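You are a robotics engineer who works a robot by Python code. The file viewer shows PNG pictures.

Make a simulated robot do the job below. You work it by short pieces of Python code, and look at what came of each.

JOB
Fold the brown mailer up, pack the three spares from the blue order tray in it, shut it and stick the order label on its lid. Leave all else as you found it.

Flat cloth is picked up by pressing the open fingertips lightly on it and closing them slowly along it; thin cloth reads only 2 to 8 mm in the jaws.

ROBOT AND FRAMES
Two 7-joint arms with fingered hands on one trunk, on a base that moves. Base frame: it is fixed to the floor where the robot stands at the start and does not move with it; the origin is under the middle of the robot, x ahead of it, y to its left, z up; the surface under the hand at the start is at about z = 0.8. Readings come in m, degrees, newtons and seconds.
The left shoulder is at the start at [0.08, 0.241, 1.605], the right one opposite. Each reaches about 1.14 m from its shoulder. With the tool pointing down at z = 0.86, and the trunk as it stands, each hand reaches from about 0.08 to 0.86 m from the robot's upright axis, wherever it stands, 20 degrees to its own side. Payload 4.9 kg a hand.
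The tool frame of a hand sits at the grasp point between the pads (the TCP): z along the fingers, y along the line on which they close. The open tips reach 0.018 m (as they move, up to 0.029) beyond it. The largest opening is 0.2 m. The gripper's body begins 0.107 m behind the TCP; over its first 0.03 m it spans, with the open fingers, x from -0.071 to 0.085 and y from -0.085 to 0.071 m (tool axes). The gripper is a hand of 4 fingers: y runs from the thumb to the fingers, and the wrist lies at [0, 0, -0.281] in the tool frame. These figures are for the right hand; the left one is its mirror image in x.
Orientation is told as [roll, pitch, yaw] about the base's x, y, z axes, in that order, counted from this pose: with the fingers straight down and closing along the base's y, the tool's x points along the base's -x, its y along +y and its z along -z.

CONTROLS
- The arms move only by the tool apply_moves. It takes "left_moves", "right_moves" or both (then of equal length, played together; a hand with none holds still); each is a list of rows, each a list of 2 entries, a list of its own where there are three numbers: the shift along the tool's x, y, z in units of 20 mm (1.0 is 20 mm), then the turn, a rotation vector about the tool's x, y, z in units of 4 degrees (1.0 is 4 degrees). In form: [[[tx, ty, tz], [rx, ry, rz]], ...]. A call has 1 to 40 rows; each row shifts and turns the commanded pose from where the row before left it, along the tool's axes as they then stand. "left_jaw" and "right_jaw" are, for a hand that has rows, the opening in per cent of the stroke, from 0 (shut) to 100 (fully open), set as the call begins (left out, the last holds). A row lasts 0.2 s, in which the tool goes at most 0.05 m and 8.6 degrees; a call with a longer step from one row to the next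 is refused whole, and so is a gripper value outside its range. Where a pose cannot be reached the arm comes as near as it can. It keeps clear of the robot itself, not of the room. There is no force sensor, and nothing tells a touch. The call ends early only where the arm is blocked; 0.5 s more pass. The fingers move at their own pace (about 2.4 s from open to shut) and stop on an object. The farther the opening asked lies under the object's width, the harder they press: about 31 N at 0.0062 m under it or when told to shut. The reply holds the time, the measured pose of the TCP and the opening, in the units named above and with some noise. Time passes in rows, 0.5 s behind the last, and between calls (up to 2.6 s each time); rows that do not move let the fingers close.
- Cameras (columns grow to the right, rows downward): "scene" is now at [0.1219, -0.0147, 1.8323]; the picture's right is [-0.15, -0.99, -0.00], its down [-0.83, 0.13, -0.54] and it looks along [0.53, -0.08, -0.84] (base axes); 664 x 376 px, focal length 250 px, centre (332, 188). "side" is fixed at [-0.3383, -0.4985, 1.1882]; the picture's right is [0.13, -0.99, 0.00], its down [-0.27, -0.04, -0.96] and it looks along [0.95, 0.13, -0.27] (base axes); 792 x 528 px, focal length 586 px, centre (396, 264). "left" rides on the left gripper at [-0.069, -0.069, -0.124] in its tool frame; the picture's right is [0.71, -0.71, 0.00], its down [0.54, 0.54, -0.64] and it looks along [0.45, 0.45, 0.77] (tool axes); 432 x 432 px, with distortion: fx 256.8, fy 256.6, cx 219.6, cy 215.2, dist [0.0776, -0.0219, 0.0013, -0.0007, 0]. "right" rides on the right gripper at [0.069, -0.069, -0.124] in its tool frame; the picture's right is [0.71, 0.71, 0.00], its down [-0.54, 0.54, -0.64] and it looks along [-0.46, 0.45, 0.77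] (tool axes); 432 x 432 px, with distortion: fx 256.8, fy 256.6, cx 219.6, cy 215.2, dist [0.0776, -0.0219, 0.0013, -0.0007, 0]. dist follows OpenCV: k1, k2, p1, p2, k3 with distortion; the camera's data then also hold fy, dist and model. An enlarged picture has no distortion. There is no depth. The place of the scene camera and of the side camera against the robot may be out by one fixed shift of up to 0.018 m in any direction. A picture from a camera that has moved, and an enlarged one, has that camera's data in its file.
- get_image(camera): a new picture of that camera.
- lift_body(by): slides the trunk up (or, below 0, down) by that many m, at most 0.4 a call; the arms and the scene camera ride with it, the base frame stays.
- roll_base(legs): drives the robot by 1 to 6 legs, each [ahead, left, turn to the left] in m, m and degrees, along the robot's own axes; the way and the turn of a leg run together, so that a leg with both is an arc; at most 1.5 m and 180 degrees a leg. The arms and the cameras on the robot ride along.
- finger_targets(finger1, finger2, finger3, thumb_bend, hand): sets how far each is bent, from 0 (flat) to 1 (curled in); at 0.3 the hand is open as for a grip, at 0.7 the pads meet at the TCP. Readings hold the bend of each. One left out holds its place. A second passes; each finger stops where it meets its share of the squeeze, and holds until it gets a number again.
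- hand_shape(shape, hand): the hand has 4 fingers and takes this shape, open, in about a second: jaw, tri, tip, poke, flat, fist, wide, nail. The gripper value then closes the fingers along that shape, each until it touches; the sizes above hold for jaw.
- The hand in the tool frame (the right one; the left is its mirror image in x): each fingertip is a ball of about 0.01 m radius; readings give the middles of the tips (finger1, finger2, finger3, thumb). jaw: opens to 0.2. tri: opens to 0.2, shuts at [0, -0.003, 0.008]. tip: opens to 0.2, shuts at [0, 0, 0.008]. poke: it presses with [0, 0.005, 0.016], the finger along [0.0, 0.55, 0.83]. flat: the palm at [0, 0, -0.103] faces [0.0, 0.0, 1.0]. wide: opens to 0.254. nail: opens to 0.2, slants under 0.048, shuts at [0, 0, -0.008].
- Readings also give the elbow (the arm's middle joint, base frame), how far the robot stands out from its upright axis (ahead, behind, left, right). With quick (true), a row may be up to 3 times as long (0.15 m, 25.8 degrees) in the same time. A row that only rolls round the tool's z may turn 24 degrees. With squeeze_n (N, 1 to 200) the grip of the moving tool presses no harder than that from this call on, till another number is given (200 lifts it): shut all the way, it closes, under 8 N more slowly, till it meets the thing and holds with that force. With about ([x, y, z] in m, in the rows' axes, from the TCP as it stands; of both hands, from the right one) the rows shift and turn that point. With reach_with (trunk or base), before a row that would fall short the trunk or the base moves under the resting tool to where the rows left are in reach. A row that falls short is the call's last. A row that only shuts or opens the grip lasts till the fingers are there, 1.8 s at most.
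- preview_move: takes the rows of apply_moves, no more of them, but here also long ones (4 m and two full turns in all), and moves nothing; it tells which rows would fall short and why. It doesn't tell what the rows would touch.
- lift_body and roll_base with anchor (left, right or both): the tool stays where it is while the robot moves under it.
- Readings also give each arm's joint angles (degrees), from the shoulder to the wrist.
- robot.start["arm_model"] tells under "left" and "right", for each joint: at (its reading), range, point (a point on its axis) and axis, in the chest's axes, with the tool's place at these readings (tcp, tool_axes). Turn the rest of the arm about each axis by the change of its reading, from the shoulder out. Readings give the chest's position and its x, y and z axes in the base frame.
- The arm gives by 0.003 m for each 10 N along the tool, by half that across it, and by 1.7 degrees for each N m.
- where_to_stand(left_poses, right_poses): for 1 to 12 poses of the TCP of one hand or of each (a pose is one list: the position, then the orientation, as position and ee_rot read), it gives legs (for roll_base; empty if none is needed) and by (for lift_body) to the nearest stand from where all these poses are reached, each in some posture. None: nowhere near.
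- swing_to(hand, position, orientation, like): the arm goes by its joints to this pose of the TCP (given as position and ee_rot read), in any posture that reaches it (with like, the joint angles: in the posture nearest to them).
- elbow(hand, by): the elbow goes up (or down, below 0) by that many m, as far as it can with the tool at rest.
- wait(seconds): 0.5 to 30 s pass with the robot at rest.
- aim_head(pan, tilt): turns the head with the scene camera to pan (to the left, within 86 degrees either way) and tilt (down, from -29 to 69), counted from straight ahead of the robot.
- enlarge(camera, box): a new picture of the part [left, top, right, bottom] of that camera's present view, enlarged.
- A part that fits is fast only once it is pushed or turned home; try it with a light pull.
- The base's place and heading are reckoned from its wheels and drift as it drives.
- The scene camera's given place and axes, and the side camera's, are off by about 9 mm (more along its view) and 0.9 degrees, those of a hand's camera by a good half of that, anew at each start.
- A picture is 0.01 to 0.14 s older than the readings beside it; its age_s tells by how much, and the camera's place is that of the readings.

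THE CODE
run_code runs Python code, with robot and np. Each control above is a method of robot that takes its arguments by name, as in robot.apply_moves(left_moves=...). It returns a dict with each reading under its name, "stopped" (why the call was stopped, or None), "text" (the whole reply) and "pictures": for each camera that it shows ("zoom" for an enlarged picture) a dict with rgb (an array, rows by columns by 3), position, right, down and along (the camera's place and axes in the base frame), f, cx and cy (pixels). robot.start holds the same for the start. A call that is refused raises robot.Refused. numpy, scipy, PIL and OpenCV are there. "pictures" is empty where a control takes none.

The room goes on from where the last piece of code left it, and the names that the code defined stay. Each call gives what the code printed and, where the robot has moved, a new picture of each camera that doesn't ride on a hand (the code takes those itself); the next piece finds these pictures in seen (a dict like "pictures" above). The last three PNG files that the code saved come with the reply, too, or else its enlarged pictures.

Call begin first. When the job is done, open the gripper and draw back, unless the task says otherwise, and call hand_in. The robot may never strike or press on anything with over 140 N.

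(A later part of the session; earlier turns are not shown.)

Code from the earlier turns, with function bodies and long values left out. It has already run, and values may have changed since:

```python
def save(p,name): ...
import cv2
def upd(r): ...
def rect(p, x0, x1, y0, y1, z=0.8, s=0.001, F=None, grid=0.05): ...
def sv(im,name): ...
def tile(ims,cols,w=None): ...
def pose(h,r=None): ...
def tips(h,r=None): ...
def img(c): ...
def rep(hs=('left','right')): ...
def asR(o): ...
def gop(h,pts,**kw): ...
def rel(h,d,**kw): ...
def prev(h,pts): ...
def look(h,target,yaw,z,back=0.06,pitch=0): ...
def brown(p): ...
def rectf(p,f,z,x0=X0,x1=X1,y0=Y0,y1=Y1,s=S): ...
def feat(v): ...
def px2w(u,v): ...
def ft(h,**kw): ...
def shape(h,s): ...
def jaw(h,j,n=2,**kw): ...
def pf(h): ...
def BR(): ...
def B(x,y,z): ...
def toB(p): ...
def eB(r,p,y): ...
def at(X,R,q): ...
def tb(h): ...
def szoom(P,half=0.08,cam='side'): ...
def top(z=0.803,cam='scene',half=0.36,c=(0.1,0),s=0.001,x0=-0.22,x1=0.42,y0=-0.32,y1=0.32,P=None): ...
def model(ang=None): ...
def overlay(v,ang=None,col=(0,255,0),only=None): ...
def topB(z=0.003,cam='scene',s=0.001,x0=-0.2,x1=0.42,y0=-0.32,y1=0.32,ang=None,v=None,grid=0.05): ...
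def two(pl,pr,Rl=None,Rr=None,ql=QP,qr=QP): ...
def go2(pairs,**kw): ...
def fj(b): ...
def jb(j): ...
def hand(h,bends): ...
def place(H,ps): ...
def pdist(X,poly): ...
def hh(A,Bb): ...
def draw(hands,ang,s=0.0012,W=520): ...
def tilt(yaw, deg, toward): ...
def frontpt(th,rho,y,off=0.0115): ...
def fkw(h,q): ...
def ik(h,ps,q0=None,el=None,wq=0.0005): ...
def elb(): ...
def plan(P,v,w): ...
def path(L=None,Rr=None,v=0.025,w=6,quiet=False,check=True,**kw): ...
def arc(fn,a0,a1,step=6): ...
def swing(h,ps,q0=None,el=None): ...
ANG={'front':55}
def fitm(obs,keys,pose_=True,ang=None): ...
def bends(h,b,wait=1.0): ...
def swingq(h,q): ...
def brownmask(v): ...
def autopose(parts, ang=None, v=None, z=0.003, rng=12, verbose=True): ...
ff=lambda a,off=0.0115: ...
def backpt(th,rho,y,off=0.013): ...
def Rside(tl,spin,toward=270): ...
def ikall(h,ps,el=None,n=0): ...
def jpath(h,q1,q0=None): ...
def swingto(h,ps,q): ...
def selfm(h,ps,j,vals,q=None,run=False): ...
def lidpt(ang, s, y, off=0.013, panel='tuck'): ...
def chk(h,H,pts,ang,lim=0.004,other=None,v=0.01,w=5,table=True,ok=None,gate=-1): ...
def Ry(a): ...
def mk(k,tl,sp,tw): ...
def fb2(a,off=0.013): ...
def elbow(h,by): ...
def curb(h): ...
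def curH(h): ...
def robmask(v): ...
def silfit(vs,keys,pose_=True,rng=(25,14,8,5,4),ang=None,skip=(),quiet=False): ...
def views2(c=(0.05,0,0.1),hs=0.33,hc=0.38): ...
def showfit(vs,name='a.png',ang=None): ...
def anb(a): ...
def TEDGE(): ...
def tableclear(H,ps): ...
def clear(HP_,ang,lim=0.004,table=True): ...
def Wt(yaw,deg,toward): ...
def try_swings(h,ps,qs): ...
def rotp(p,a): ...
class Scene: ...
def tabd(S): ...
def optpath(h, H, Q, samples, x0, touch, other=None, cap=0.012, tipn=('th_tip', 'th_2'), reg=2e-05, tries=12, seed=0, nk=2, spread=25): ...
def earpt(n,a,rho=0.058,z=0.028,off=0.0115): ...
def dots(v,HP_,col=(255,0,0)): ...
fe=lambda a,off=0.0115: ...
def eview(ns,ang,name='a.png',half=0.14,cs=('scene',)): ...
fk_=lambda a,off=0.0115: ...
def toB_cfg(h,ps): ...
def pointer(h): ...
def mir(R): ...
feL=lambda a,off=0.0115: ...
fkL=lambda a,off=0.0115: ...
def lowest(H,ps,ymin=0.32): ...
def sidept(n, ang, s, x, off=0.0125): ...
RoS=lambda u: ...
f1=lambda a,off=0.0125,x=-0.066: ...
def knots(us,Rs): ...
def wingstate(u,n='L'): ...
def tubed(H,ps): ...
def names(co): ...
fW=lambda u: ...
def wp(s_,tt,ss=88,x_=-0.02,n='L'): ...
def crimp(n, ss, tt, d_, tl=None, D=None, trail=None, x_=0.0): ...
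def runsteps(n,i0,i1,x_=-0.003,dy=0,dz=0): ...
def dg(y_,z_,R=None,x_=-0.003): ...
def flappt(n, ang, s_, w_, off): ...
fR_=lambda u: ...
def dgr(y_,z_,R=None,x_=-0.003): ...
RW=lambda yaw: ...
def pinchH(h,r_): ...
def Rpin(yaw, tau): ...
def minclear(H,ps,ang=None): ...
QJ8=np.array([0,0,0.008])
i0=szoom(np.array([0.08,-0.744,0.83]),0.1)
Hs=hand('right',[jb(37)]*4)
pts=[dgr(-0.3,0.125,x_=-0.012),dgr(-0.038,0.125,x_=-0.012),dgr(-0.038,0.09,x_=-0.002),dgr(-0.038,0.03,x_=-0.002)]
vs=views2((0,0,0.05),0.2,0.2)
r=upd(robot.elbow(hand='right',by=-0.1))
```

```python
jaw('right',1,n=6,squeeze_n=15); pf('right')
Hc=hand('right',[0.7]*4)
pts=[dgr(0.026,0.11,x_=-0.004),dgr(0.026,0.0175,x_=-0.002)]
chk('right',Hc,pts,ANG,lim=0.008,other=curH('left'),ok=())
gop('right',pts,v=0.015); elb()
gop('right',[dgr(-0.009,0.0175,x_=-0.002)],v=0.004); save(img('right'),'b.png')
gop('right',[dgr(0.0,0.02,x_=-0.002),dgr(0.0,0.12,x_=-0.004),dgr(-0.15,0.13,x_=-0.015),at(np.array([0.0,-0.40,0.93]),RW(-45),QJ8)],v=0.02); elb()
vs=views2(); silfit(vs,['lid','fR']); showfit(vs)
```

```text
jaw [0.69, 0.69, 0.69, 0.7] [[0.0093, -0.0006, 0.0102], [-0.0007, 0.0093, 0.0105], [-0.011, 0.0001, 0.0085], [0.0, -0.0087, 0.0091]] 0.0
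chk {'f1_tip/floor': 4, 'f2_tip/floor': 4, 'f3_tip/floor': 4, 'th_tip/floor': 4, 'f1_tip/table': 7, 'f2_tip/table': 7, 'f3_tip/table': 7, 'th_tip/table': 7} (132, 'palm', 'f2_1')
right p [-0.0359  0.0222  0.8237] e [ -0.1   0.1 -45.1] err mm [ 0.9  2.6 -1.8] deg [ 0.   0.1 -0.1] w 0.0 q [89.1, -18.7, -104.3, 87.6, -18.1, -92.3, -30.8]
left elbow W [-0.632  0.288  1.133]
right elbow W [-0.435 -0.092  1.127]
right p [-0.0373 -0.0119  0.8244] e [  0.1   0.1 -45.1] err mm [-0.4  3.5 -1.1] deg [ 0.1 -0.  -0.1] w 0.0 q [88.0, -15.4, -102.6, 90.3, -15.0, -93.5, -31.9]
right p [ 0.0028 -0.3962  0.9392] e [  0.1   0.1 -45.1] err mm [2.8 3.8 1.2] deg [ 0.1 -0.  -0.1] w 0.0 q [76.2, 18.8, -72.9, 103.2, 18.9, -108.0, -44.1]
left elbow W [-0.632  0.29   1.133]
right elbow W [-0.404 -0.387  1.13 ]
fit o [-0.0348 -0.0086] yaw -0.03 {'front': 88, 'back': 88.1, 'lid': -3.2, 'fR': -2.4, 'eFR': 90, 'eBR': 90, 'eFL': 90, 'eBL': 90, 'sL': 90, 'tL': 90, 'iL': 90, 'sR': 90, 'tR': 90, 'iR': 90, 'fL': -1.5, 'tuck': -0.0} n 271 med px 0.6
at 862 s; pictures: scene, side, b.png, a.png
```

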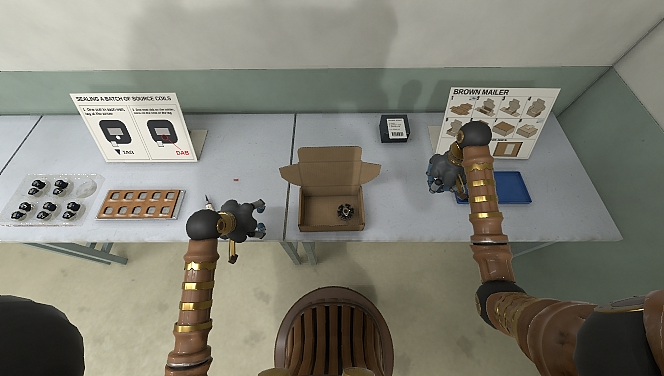

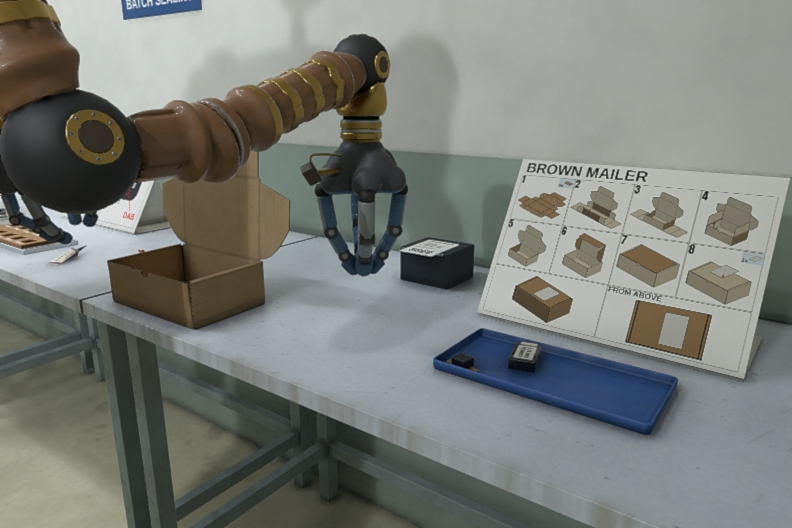

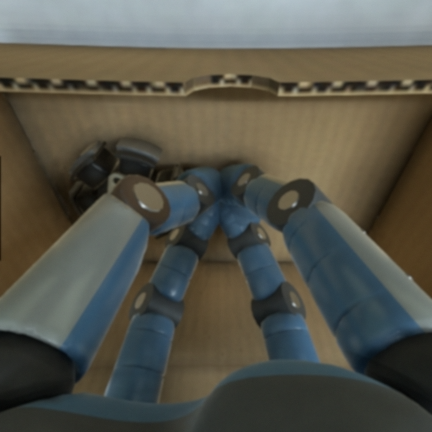

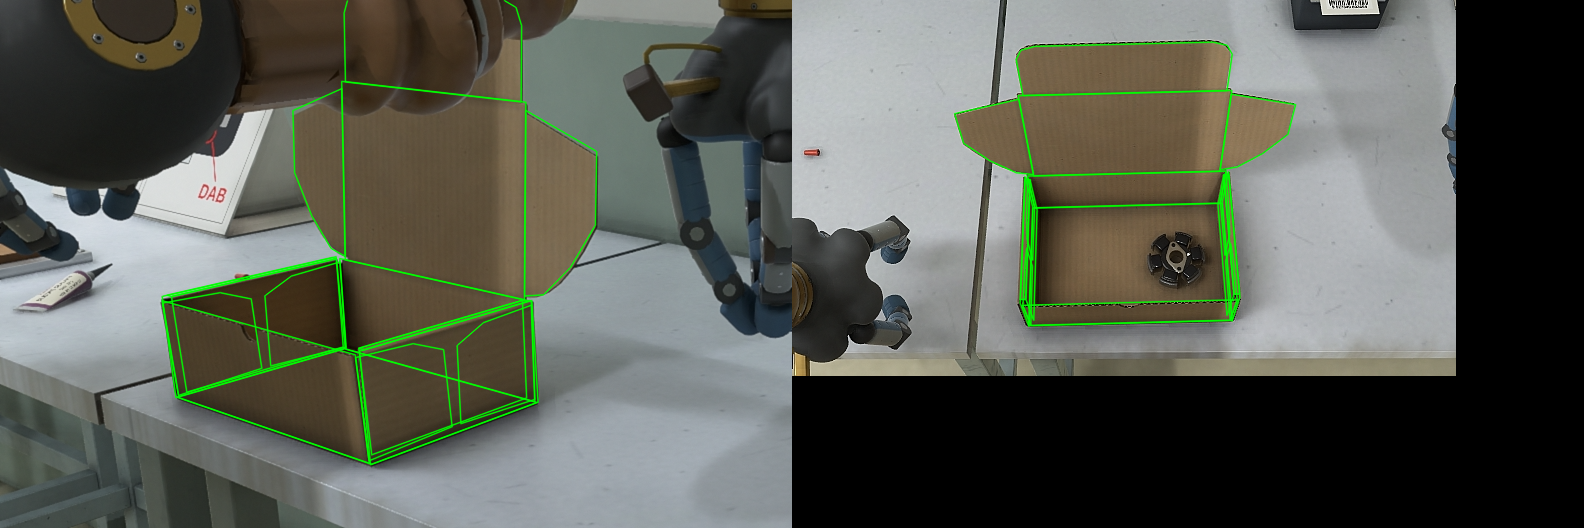

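```python
jaw('right',40,n=4,squeeze_n=15)
rb=lambda r_:jb((r_-0.01)*1000)
BU=[rb(0.047),rb(0.036),rb(0.08),rb(0.036)]; print(BU)
bends('right',BU)
gop('right',[at(np.array([0.05,-0.60,0.91]),RW(0),QJ8),at(np.array([0.076,-0.633,0.865]),RW(11),QJ8)]); elb()
vH=img('right'); vS=szoom(np.array([0.07,-0.62,0.84]),0.11)
sv(tile([cv2.resize(vH['rgb'],None,fx=1.3,fy=1.3),rect(vH,0.02,0.16,-0.70,-0.56,z=0.8215,s=0.00025,grid=0.02)],2),'a.png'); save(vS,'b.png')
print(tips('right').round(4))
```

```text
[0.5541666666666667, 0.6, 0.42000000000000004, 0.6]
fingers [0.55, 0.6, 0.42, 0.6] [[0.0482, -0.0003, 0.0081], [0.0002, 0.0356, 0.0086], [-0.0799, 0.0003, 0.0074], [-0.0004, -0.0346, 0.0072]] 0.0437
right p [ 0.0768 -0.6308  0.8711] e [ 0.1  0.  10.8] err mm [ 0.8  2.2 -1.9] deg [ 0.1  0.  -0.2] w 0.0439 q [67.0, 44.9, -72.0, 62.3, 42.6, -82.1, -110.7]
left elbow W [-0.635  0.289  1.135]
right elbow W [-0.32  -0.533  1.246]
[[ 0.0295 -0.6401  0.863 ]
 [ 0.0699 -0.5958  0.8626]
 [ 0.1552 -0.6155  0.8637]
 [ 0.0837 -0.6647  0.8638]]
at 869 s; pictures: scene, side, a.png, b.png
```

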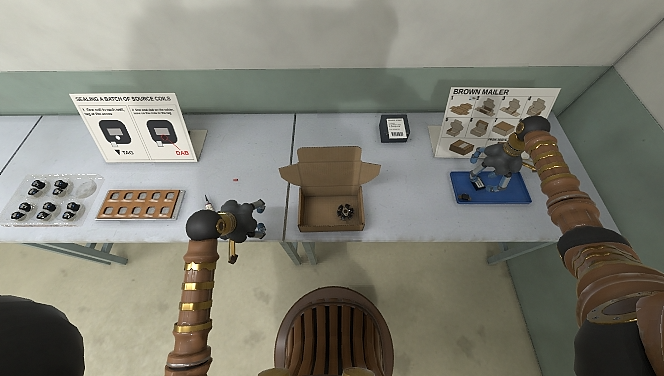

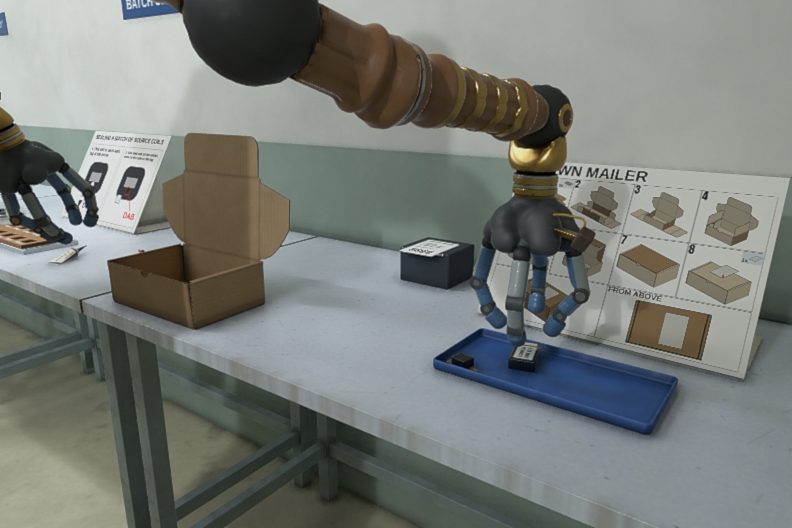

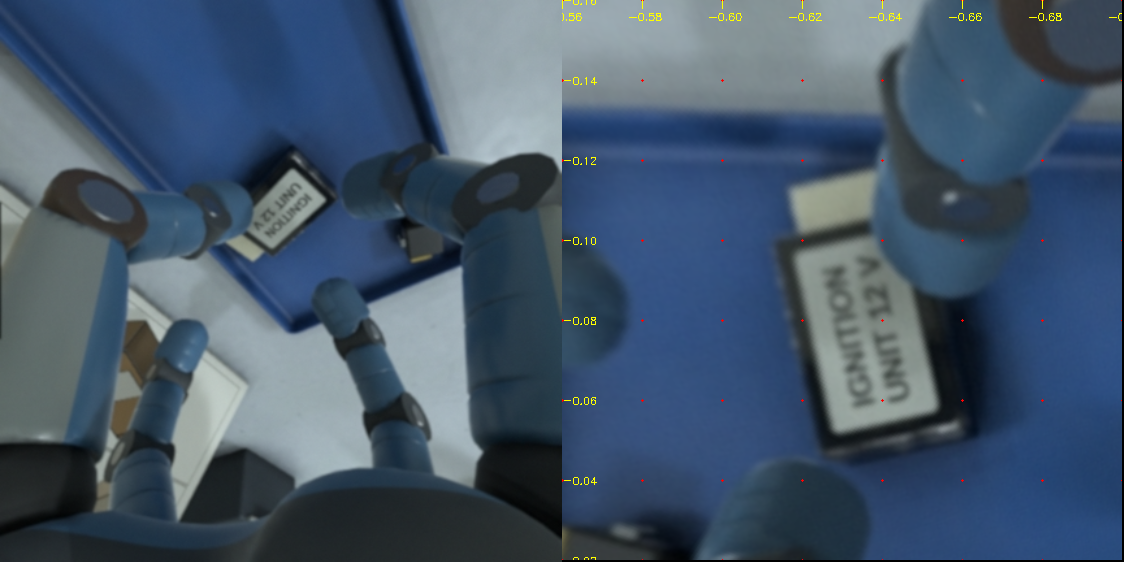

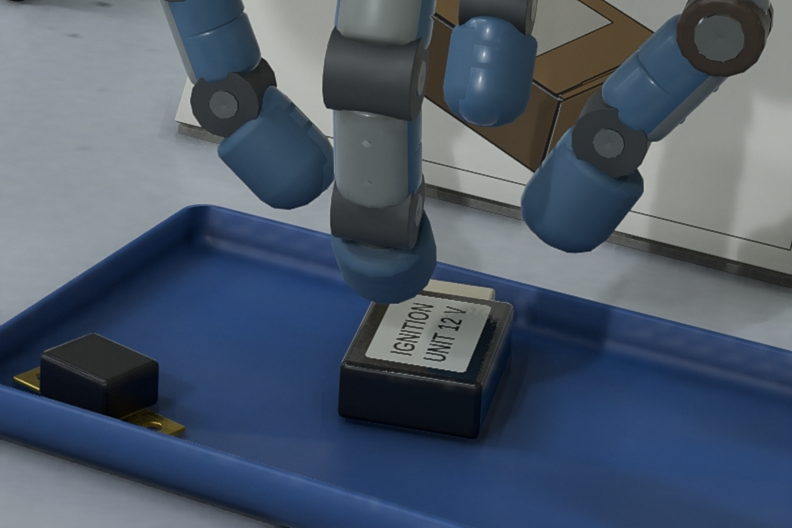

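```python
gop('right',[at(np.array([0.0765,-0.636,0.83]),RW(12),QJ8)],v=0.01,quiet=True)
gop('right',[at(np.array([0.0765,-0.636,0.816]),RW(12),QJ8)],v=0.004); print(tips('right').round(4))
i0=szoom(np.array([0.07,-0.62,0.83]),0.11)
ft('right',finger2=0.7,thumb_bend=0.7); upd(robot.wait(seconds=1)); pf('right'); print(tips('right').round(4))
gop('right',[at(np.array([0.0765,-0.636,0.845]),RW(12),QJ8)],v=0.006); pf('right')
i1=szoom(np.array([0.07,-0.62,0.84]),0.11)
sv(tile([i0,i1],2),'a.png'); save(img('right'),'b.png')
```

```text
right p [ 0.079  -0.6331  0.8238] e [ 0.2  0.2 11.7] err mm [ 2.5  2.9 -0.2] deg [ 0.2  0.2 -0.3] w 0.0438 q [62.4, 44.6, -70.8, 52.2, 43.3, -75.4, -114.8]
[[ 0.0318 -0.6432  0.8159]
 [ 0.0715 -0.5983  0.8153]
 [ 0.1571 -0.6166  0.8161]
 [ 0.0855 -0.6669  0.8147]]
fingers [0.55, 0.64, 0.42, 0.63] [[0.0482, -0.0003, 0.0081], [0.0, 0.0219, 0.0115], [-0.0799, 0.0003, 0.0074], [0.0003, -0.031, 0.0103]] 0.0422
[[ 0.0316 -0.6431  0.8196]
 [ 0.0742 -0.6114  0.8163]
 [ 0.1569 -0.6161  0.8198]
 [ 0.0848 -0.6633  0.8168]]
right p [ 0.0785 -0.6344  0.8519] e [ 0.2  0.1 11.7] err mm [ 2.   1.6 -1.1] deg [ 0.2  0.1 -0.3] w 0.0424 q [64.9, 44.7, -70.9, 57.8, 42.6, -79.5, -113.4]
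fingers [0.55, 0.63, 0.42, 0.62] [[0.0482, -0.0003, 0.0081], [-0.0015, 0.0215, 0.0146], [-0.0799, 0.0003, 0.0074], [0.0003, -0.031, 0.0103]] 0.0424
at 875 s; pictures: scene, side, a.png, b.png
```

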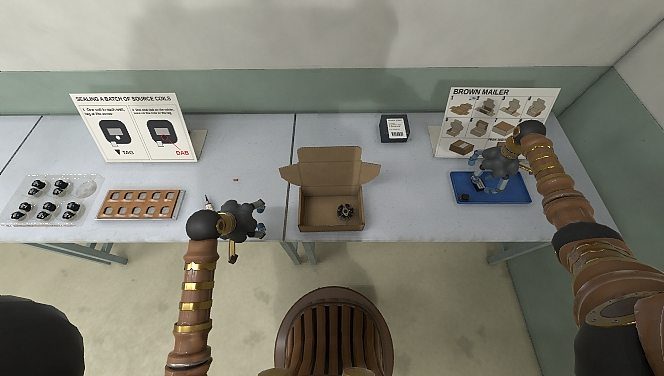

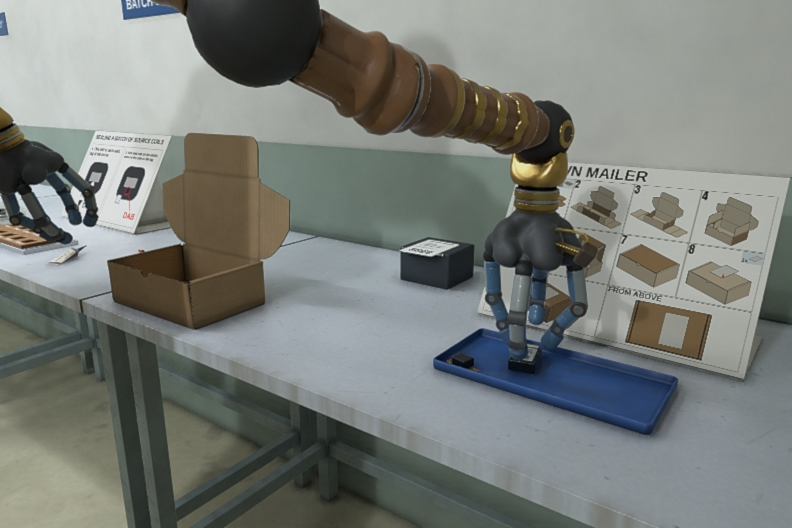

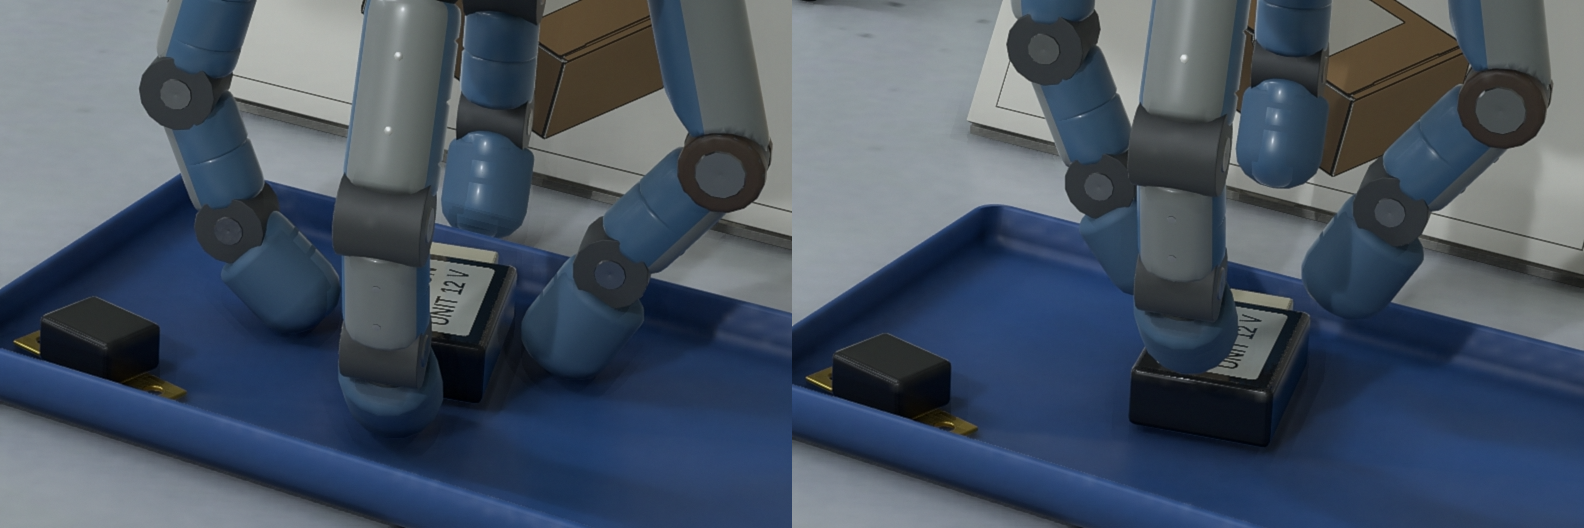

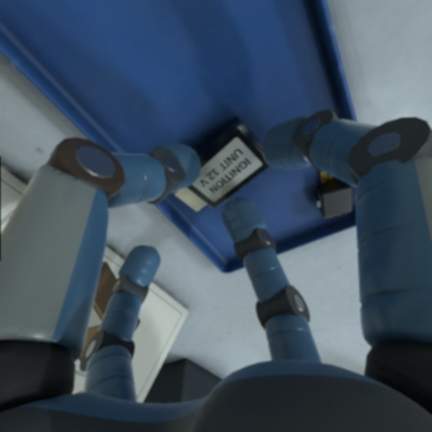

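```python
bends('right',[rb(0.047),rb(0.04),rb(0.08),rb(0.04)]); bends('right',[rb(0.047),rb(0.035),rb(0.08),rb(0.035)],wait=0.5)
gop('right',[at(np.array([0.075,-0.6375,0.8195]),RW(12),QJ8)],v=0.004); print(tips('right').round(4))
ft('right',finger2=0.7,thumb_bend=0.7); upd(robot.wait(seconds=1.5)); pf('right'); print(tips('right').round(4))
sv(tile([szoom(np.array([0.07,-0.62,0.83]),0.09),img('right')],2),'a.png')
```

```text
fingers [0.55, 0.57, 0.42, 0.58] [[0.0482, -0.0003, 0.0081], [0.0002, 0.0408, 0.0096], [-0.0799, 0.0003, 0.0074], [0.0002, -0.0389, 0.0081]] 0.0469
fingers [0.55, 0.6, 0.42, 0.6] [[0.0482, -0.0003, 0.0081], [-0.0005, 0.0352, 0.0075], [-0.0799, 0.0003, 0.0074], [0.0009, -0.0347, 0.0081]] 0.0441
right p [ 0.0781 -0.6353  0.8269] e [ 0.3  0.1 11.8] err mm [ 3.1  2.2 -0.6] deg [ 0.3  0.2 -0.2] w 0.0441 q [63.1, 44.3, -70.3, 53.2, 42.7, -76.2, -115.0]
[[ 0.031  -0.6454  0.8189]
 [ 0.0714 -0.6007  0.8196]
 [ 0.1562 -0.6186  0.8194]
 [ 0.0843 -0.6694  0.8186]]
fingers [0.55, 0.59, 0.42, 0.7] [[0.0482, -0.0003, 0.0081], [0.0001, 0.0327, 0.0119], [-0.0799, 0.0003, 0.0074], [0.0002, -0.0203, 0.0117]] 0.0368
[[ 0.0296 -0.6456  0.8207]
 [ 0.07   -0.6035  0.817 ]
 [ 0.1549 -0.619   0.8214]
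 [ 0.0807 -0.6554  0.817 ]]
at 884 s; pictures: scene, side, a.png
```

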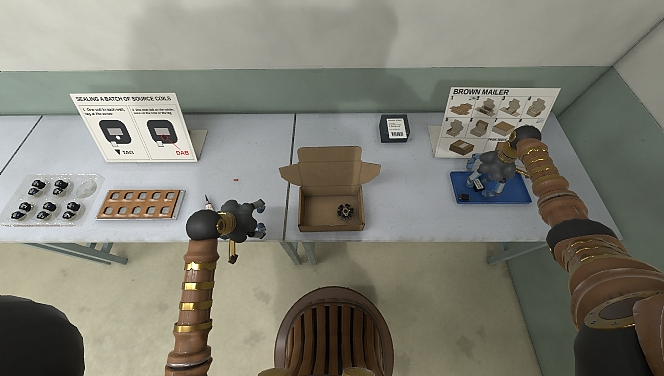

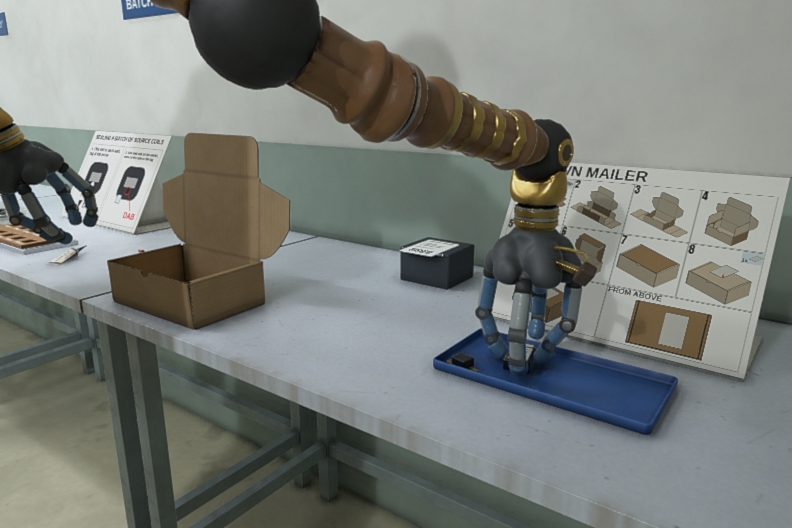

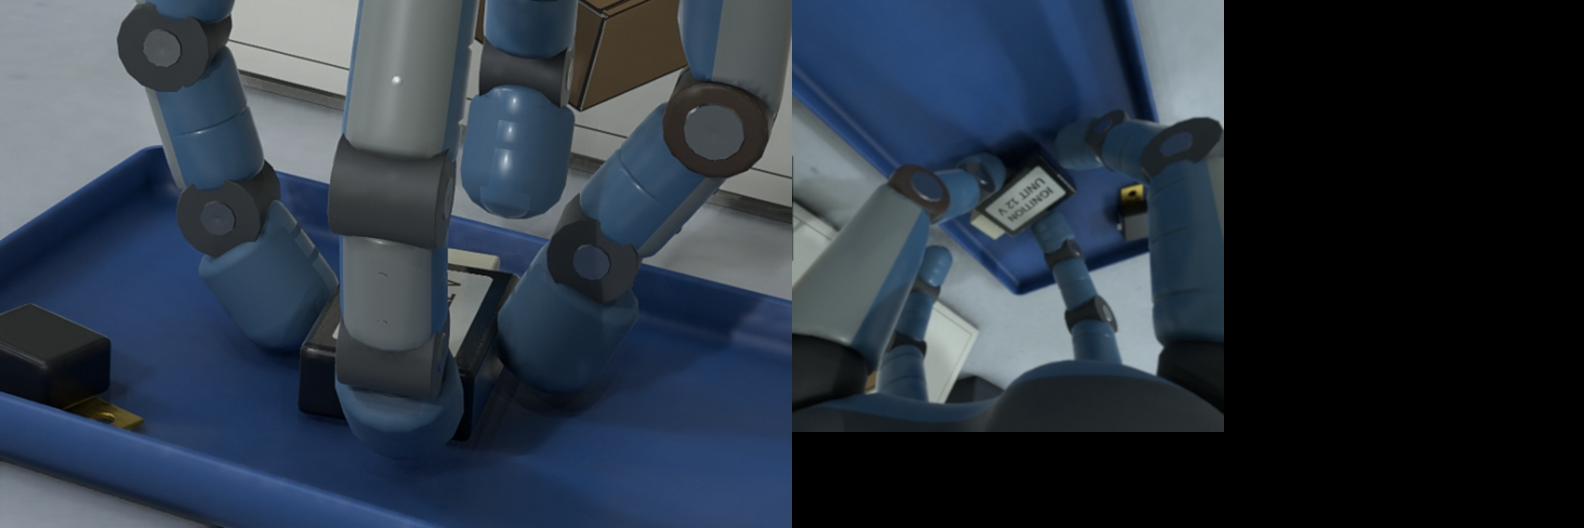

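```python
gop('right',[at(np.array([0.075,-0.6375,0.8225]),RW(12),QJ8)],v=0.003,quiet=True)
ft('right',finger2=0.78,thumb_bend=0.78); upd(robot.wait(seconds=1.0)); pf('right'); print(tips('right').round(4))
gop('right',[at(np.array([0.075,-0.6375,0.845]),RW(12),QJ8)],v=0.004); pf('right')
sv(tile([szoom(np.array([0.07,-0.62,0.84]),0.09),img('right')],2),'a.png')
```

```text
fingers [0.55, 0.57, 0.42, 0.7] [[0.0482, -0.0003, 0.0081], [-0.0004, 0.0387, 0.0149], [-0.0799, 0.0003, 0.0074], [-0.0001, -0.0137, 0.0093]] 0.0346
[[ 0.0295 -0.6464  0.824 ]
 [ 0.0691 -0.5982  0.8174]
 [ 0.1548 -0.6196  0.8245]
 [ 0.0796 -0.6496  0.8226]]
right p [ 0.0762 -0.6351  0.8549] e [ 0.3  0.1 11.8] err mm [1.2 2.4 1.9] deg [ 0.3  0.2 -0.2] w 0.0346 q [65.6, 45.0, -71.8, 58.4, 43.1, -79.6, -113.2]
fingers [0.55, 0.57, 0.42, 0.7] [[0.0482, -0.0003, 0.0081], [-0.0004, 0.0387, 0.0149], [-0.0799, 0.0003, 0.0074], [-0.0001, -0.0137, 0.0093]] 0.0346
at 888 s; pictures: scene, side, a.png
```

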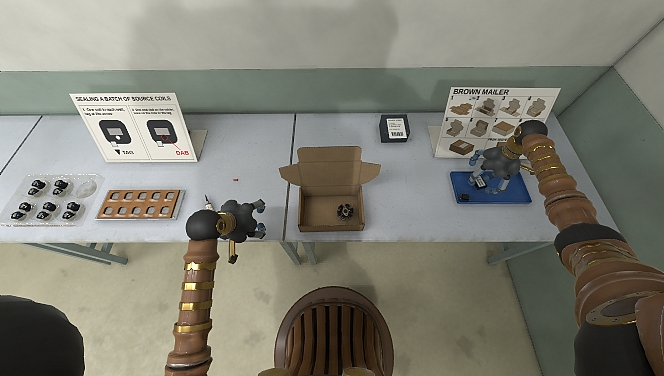

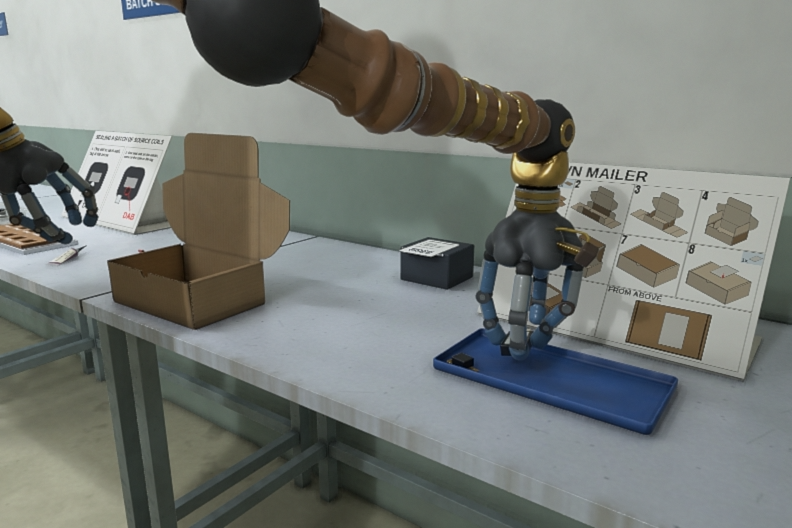

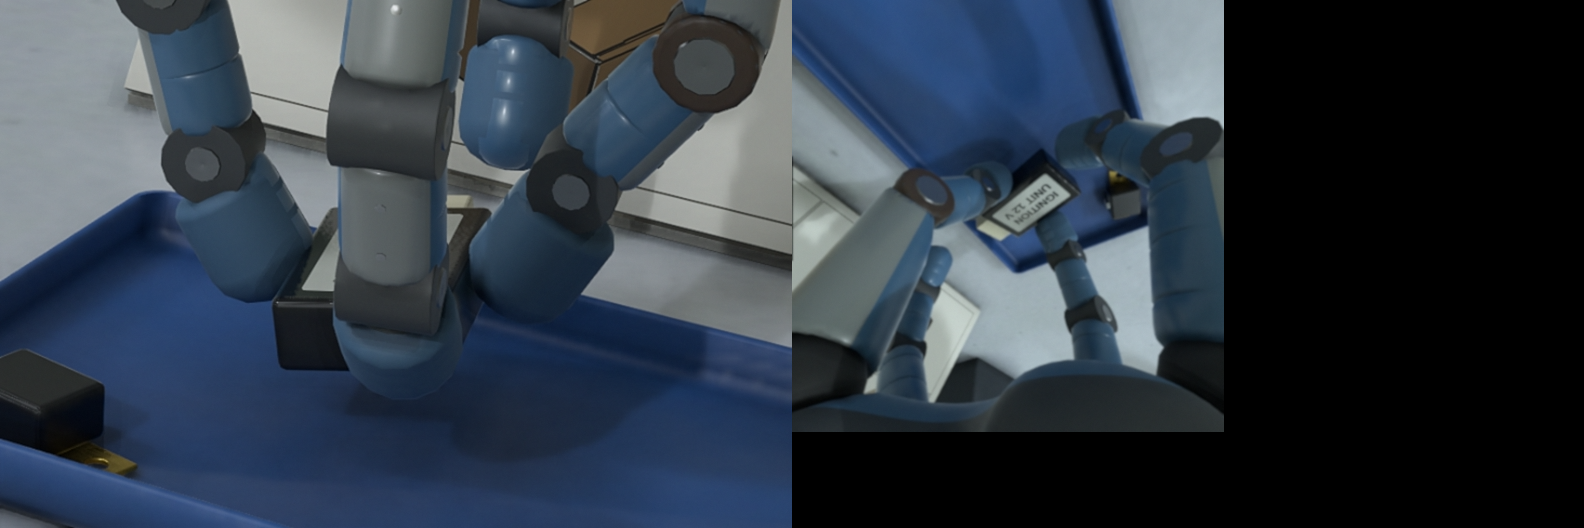

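```python
ft('right',finger3=0.52); upd(robot.wait(seconds=0.5)); pf('right')
gop('right',[at(np.array([0.057,-0.69,0.845]),RW(12),QJ8)],v=0.008,quiet=True)
gop('right',[at(np.array([0.057,-0.69,0.823]),RW(12),QJ8)],v=0.004); print(tips('right').round(4))
bends('right',[0.53,0.5,0.52,0.58],wait=0.5)
gop('right',[at(np.array([0.052,-0.679,0.86]),RW(12),QJ8)],v=0.006,quiet=True)
jaw('right',42,n=4); pf('right')
vH=img('right'); vS=szoom(np.array([0.06,-0.68,0.84]),0.11)
sv(tile([vS,rect(vH,-0.01,0.13,-0.75,-0.61,z=0.8215,s=0.00025,grid=0.02)],2),'a.png'); print(tips('right').round(4))
```

```text
fingers [0.55, 0.57, 0.49, 0.7] [[0.0482, -0.0003, 0.0081], [-0.0004, 0.0387, 0.0149], [-0.0622, 0.0003, 0.0081], [-0.0001, -0.0137, 0.0093]] 0.0346
right p [ 0.0586 -0.6866  0.8324] e [ 0.4  0.1 11.8] err mm [1.6 3.4 1.4] deg [ 0.4  0.2 -0.2] w 0.0346 q [64.7, 46.4, -69.5, 49.1, 44.8, -75.1, -120.5]
[[ 0.0114 -0.6967  0.8244]
 [ 0.0502 -0.6491  0.8174]
 [ 0.1194 -0.6735  0.8242]
 [ 0.0614 -0.6999  0.823 ]]
fingers [0.53, 0.51, 0.52, 0.58] [[0.0529, 0.0008, 0.0077], [-0.0003, 0.0557, 0.0113], [-0.0553, -0.0004, 0.0078], [-0.0004, -0.0404, 0.0087]] 0.0524
jaw [0.53, 0.53, 0.53, 0.53] [[0.0509, -0.0001, 0.008], [-0.0001, 0.0522, 0.0088], [-0.0526, -0.0002, 0.0084], [-0.0004, -0.0517, 0.0082]] 0.084
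[[ 0.001  -0.6878  0.8603]
 [ 0.0402 -0.6262  0.8597]
 [ 0.1023 -0.6667  0.8597]
 [ 0.0618 -0.7278  0.8597]]
at 898 s; pictures: scene, side, a.png
```

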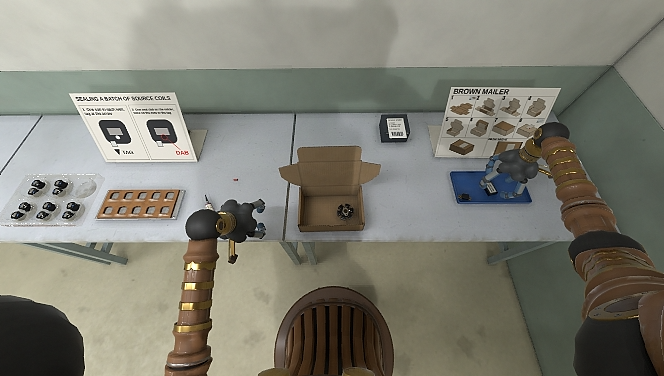

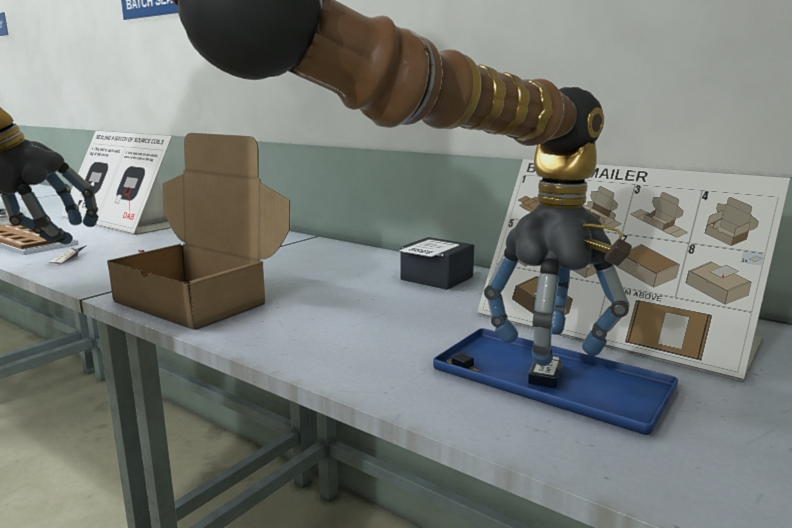

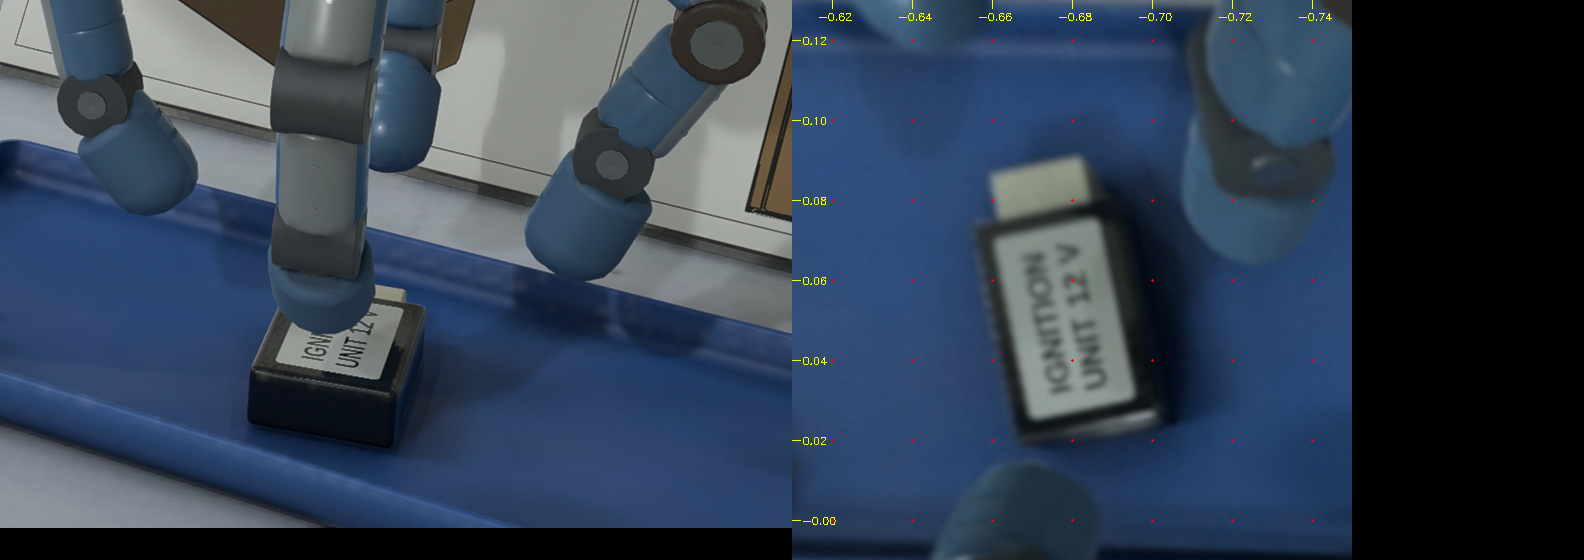

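```python
gop('right',[at(np.array([0.055,-0.680,0.835]),RW(12),QJ8)],v=0.01,quiet=True)
gop('right',[at(np.array([0.0545,-0.680,0.8175]),RW(12),QJ8)],v=0.004); print(tips('right').round(4))
jaw('right',0,n=7,squeeze_n=14); pf('right'); print(tips('right').round(4))
gop('right',[at(np.array([0.0545,-0.680,0.85]),RW(12),QJ8)],v=0.005); pf('right')
sv(tile([szoom(np.array([0.055,-0.68,0.84]),0.09),img('right')],2),'a.png')
```

```text
right p [ 0.0549 -0.6775  0.827 ] e [ 0.4  0.1 11.8] err mm [0.4 2.5 1.5] deg [ 0.4  0.2 -0.2] w 0.084 q [65.4, 45.7, -70.5, 50.6, 44.4, -75.1, -119.4]
[[ 0.0051 -0.688   0.8191]
 [ 0.0443 -0.6264  0.8186]
 [ 0.1064 -0.6669  0.8185]
 [ 0.0658 -0.728   0.8184]]
jaw [0.57, 0.64, 0.57, 0.62] [[0.042, 0.0, 0.0079], [-0.0001, 0.0259, 0.0076], [-0.0418, -0.0001, 0.0077], [-0.0001, -0.0266, 0.0069]] 0.0465
[[ 0.0138 -0.686   0.8192]
 [ 0.0497 -0.652   0.8196]
 [ 0.0958 -0.6688  0.8192]
 [ 0.0605 -0.7034  0.8199]]
right p [ 0.0559 -0.6775  0.8592] e [ 0.3  0.1 11.9] err mm [1.4 2.5 1.2] deg [ 0.3  0.2 -0.1] w 0.0461 q [68.3, 45.8, -70.7, 57.0, 43.5, -79.7, -117.6]
jaw [0.57, 0.64, 0.57, 0.62] [[0.042, 0.0, 0.0079], [-0.0001, 0.0259, 0.0076], [-0.0418, -0.0001, 0.0077], [-0.0005, -0.0276, 0.008]] 0.0461
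at 905 s; pictures: scene, side, a.png
```

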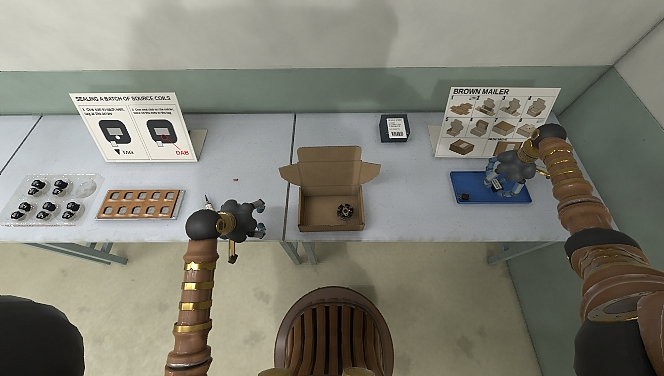

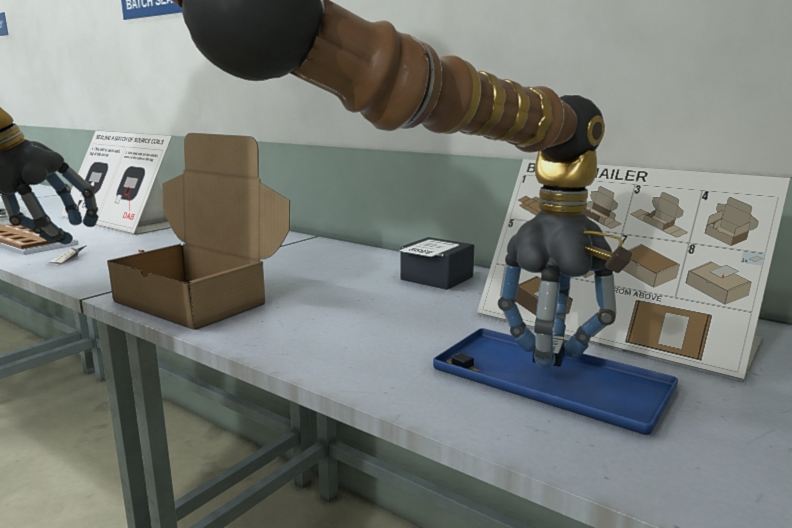

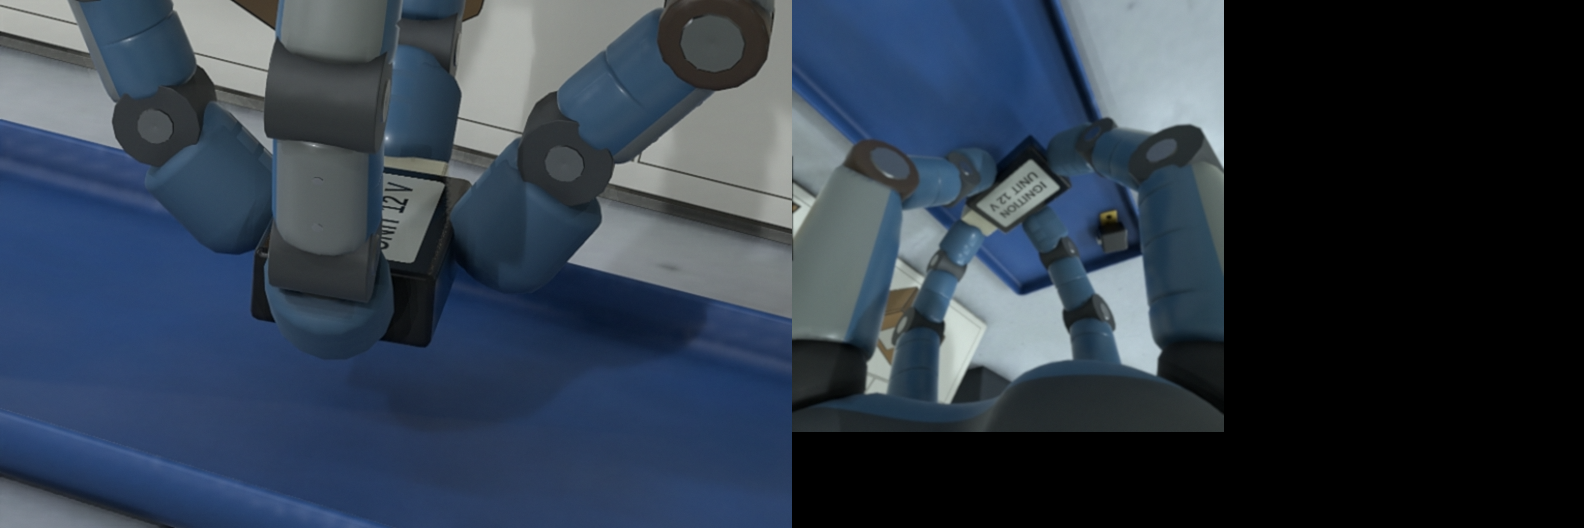

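```python
gop('right',[at(np.array([0.04,-0.64,0.91]),RW(0),QJ8),at(np.array([0.0,-0.42,0.925]),RW(-45),QJ8)],v=0.02,w=5,quiet=True)
r=upd(robot.elbow(hand='right',by=-0.1)); rep(('right',)); elb(); pf('right')
RDr=tilt(-45,0,90); Hs=hand('right',[jb(37)]*4)
pts=[dgr(-0.28,0.125,x_=-0.012),dgr(0.034,0.125,x_=-0.012),dgr(0.034,0.09,x_=-0.003),dgr(0.034,0.03,x_=-0.003)]
chk('right',Hs,pts,ANG,lim=0.008,other=curH('left'),ok=())
gop('right',pts[:2],v=0.02); elb(); pf('right')
gop('right',pts[2:],v=0.012); tb('right')
save(img('right'),'b.png')
```

```text
right p [-0.0002 -0.4182  0.9314] e [  0.2  -0.1 -45. ] err mm [-0.2  1.8 -1.6] deg [ 0.1 -0.2  0. ] w 0.0461 q [63.7, 12.2, -51.7, 101.8, 10.2, -109.0, -55.3]
left elbow W [-0.634  0.289  1.133]
right elbow W [-0.396 -0.341  1.12 ]
jaw [0.57, 0.64, 0.57, 0.62] [[0.042, 0.0, 0.0079], [-0.0001, 0.0259, 0.0076], [-0.0418, -0.0001, 0.0077], [0.0006, -0.0272, 0.0066]] 0.0461
chk {'f1_1/front': 8, 'th_1/front': 8} (121, 'f1_1', 'f2_1')
right p [-0.0459  0.0259  0.9319] e [ -0.1   0.3 -45. ] err mm [ 0.9  0.5 -1.1] deg [0.1 0.3 0. ] w 0.046 q [22.4, 17.3, -67.5, 101.4, 16.9, -107.5, 3.3]
left elbow W [-0.632  0.29   1.135]
right elbow W [-0.326 -0.27   1.127]
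jaw [0.57, 0.64, 0.57, 0.62] [[0.042, 0.0, 0.0079], [-0.0001, 0.0259, 0.0076], [-0.0418, -0.0001, 0.0077], [0.0006, -0.0272, 0.0066]] 0.046
right p [-0.0363  0.0272  0.8355] e [  0.   0. -45.] err mm [ 1.5  1.9 -2.5] deg [0. 0. 0.] w 0.046 q [21.9, 16.2, -68.7, 88.9, 15.0, -94.7, 1.2]
right tips B mm [[-31.2, 65.6, 27.6], [16.9, 54.1, 27.9], [28.0, 6.3, 27.8], [-21.2, 17.1, 28.9]] [0.57, 0.64, 0.57, 0.62]
at 919 s; pictures: scene, side, b.png
```

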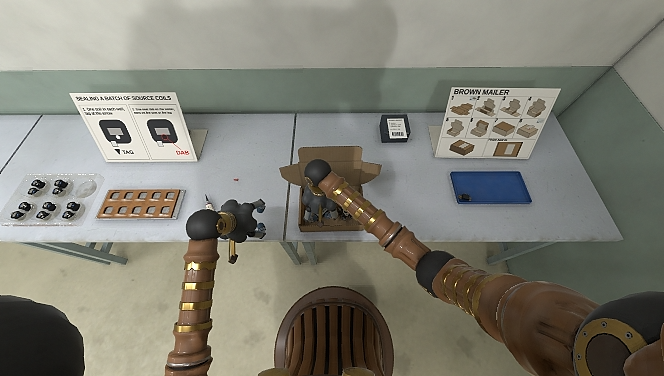

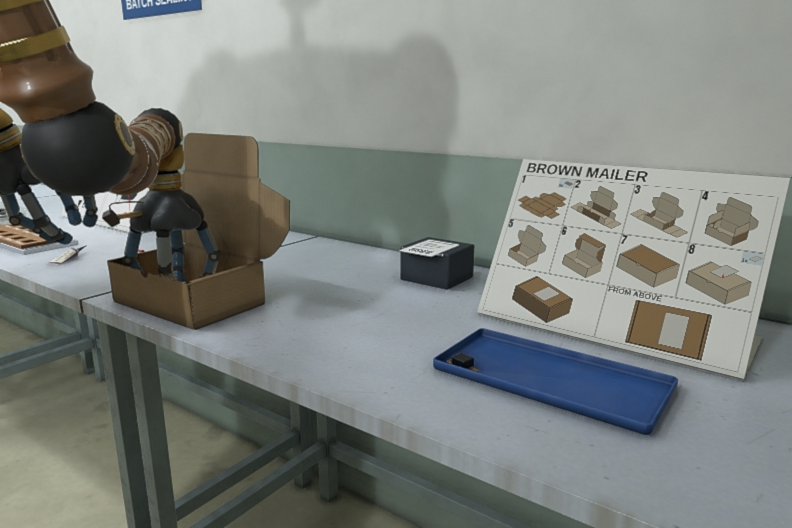

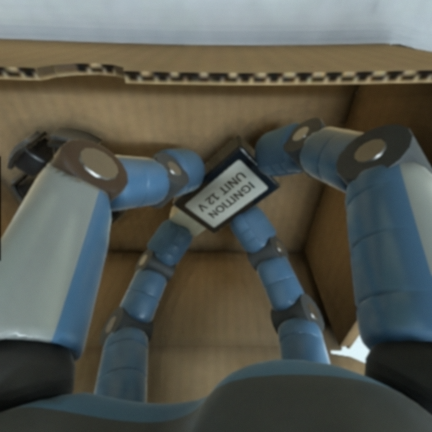

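```python
gop('right',[dgr(0.035,0.0192,x_=-0.003)],v=0.004); tb('right')
jaw('right',38,n=4); pf('right')
gop('right',[dgr(0.035,0.045,x_=-0.003)],v=0.006,quiet=True)
i0=img('right')
jaw('right',22,n=3)
rr=0.032/2**.5; Qe=np.array([-rr/2**.5,-rr/2**.5,0.008])  # middle between thumb and finger3 (right side)
Rt=tilt(-45,25,270); Hs=hand('right',[jb(22)]*4)
print(toB(at(B(0,0,0),Rt,Qe)[0]))
pts=[at(B(0.003,-0.002,0.05),Rt,Qe),at(B(0.003,-0.0085,0.035),Rt,Qe),at(B(0.003,-0.0085,0.0175),Rt,Qe),at(B(0.0,0.042,0.0175),Rt,Qe)]
for p_ in pts: print((place(Hs,p_)[0][np.char.endswith(np.array(Hs[1]),'tip')][:,:3]*1000).round().tolist(),minclear(Hs,p_))
save(i0,'b.png'); sv(rect(i0,-0.08,0.08,-0.12,0.12,z=0.02,s=0.0004,F=(B(0,0,0),BR()),grid=0.02),'a.png')
```

```text
right p [-0.0377  0.0277  0.8261] e [  0.1   0.  -45. ] err mm [ 0.1  1.4 -1.1] deg [ 0.1 -0.1  0. ] w 0.0461 q [21.9, 15.9, -68.7, 87.7, 14.7, -93.4, 0.9]
right tips B mm [[-32.6, 66.1, 18.2], [15.5, 54.6, 18.5], [27.5, 7.0, 19.1], [-22.6, 17.6, 19.5]] [0.57, 0.64, 0.57, 0.62]
jaw [0.55, 0.55, 0.55, 0.55] [[0.0481, 0.0004, 0.0079], [0.0004, 0.0484, 0.0082], [-0.0481, 0.0, 0.0078], [-0.0002, -0.0475, 0.0089]] 0.0764
[-0.      0.0171  0.0168]
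[[-20.0, 39.0, 69.0], [26.0, 39.0, 69.0], [26.0, -2.0, 50.0], [-20.0, -2.0, 50.0]] (15, 'f3_1/back')
[[-20.0, 33.0, 54.0], [26.0, 33.0, 54.0], [26.0, -9.0, 35.0], [-20.0, -9.0, 35.0]] (14, 'f3_1/back')
[[-20.0, 33.0, 37.0], [26.0, 33.0, 37.0], [26.0, -9.0, 17.0], [-20.0, -9.0, 17.0]] (13, 'f3_1/back')
[[-23.0, 83.0, 37.0], [23.0, 83.0, 37.0], [23.0, 42.0, 17.0], [-23.0, 42.0, 17.0]] (16, 'th_1/front')
at 925 s; pictures: scene, side, b.png, a.png
```

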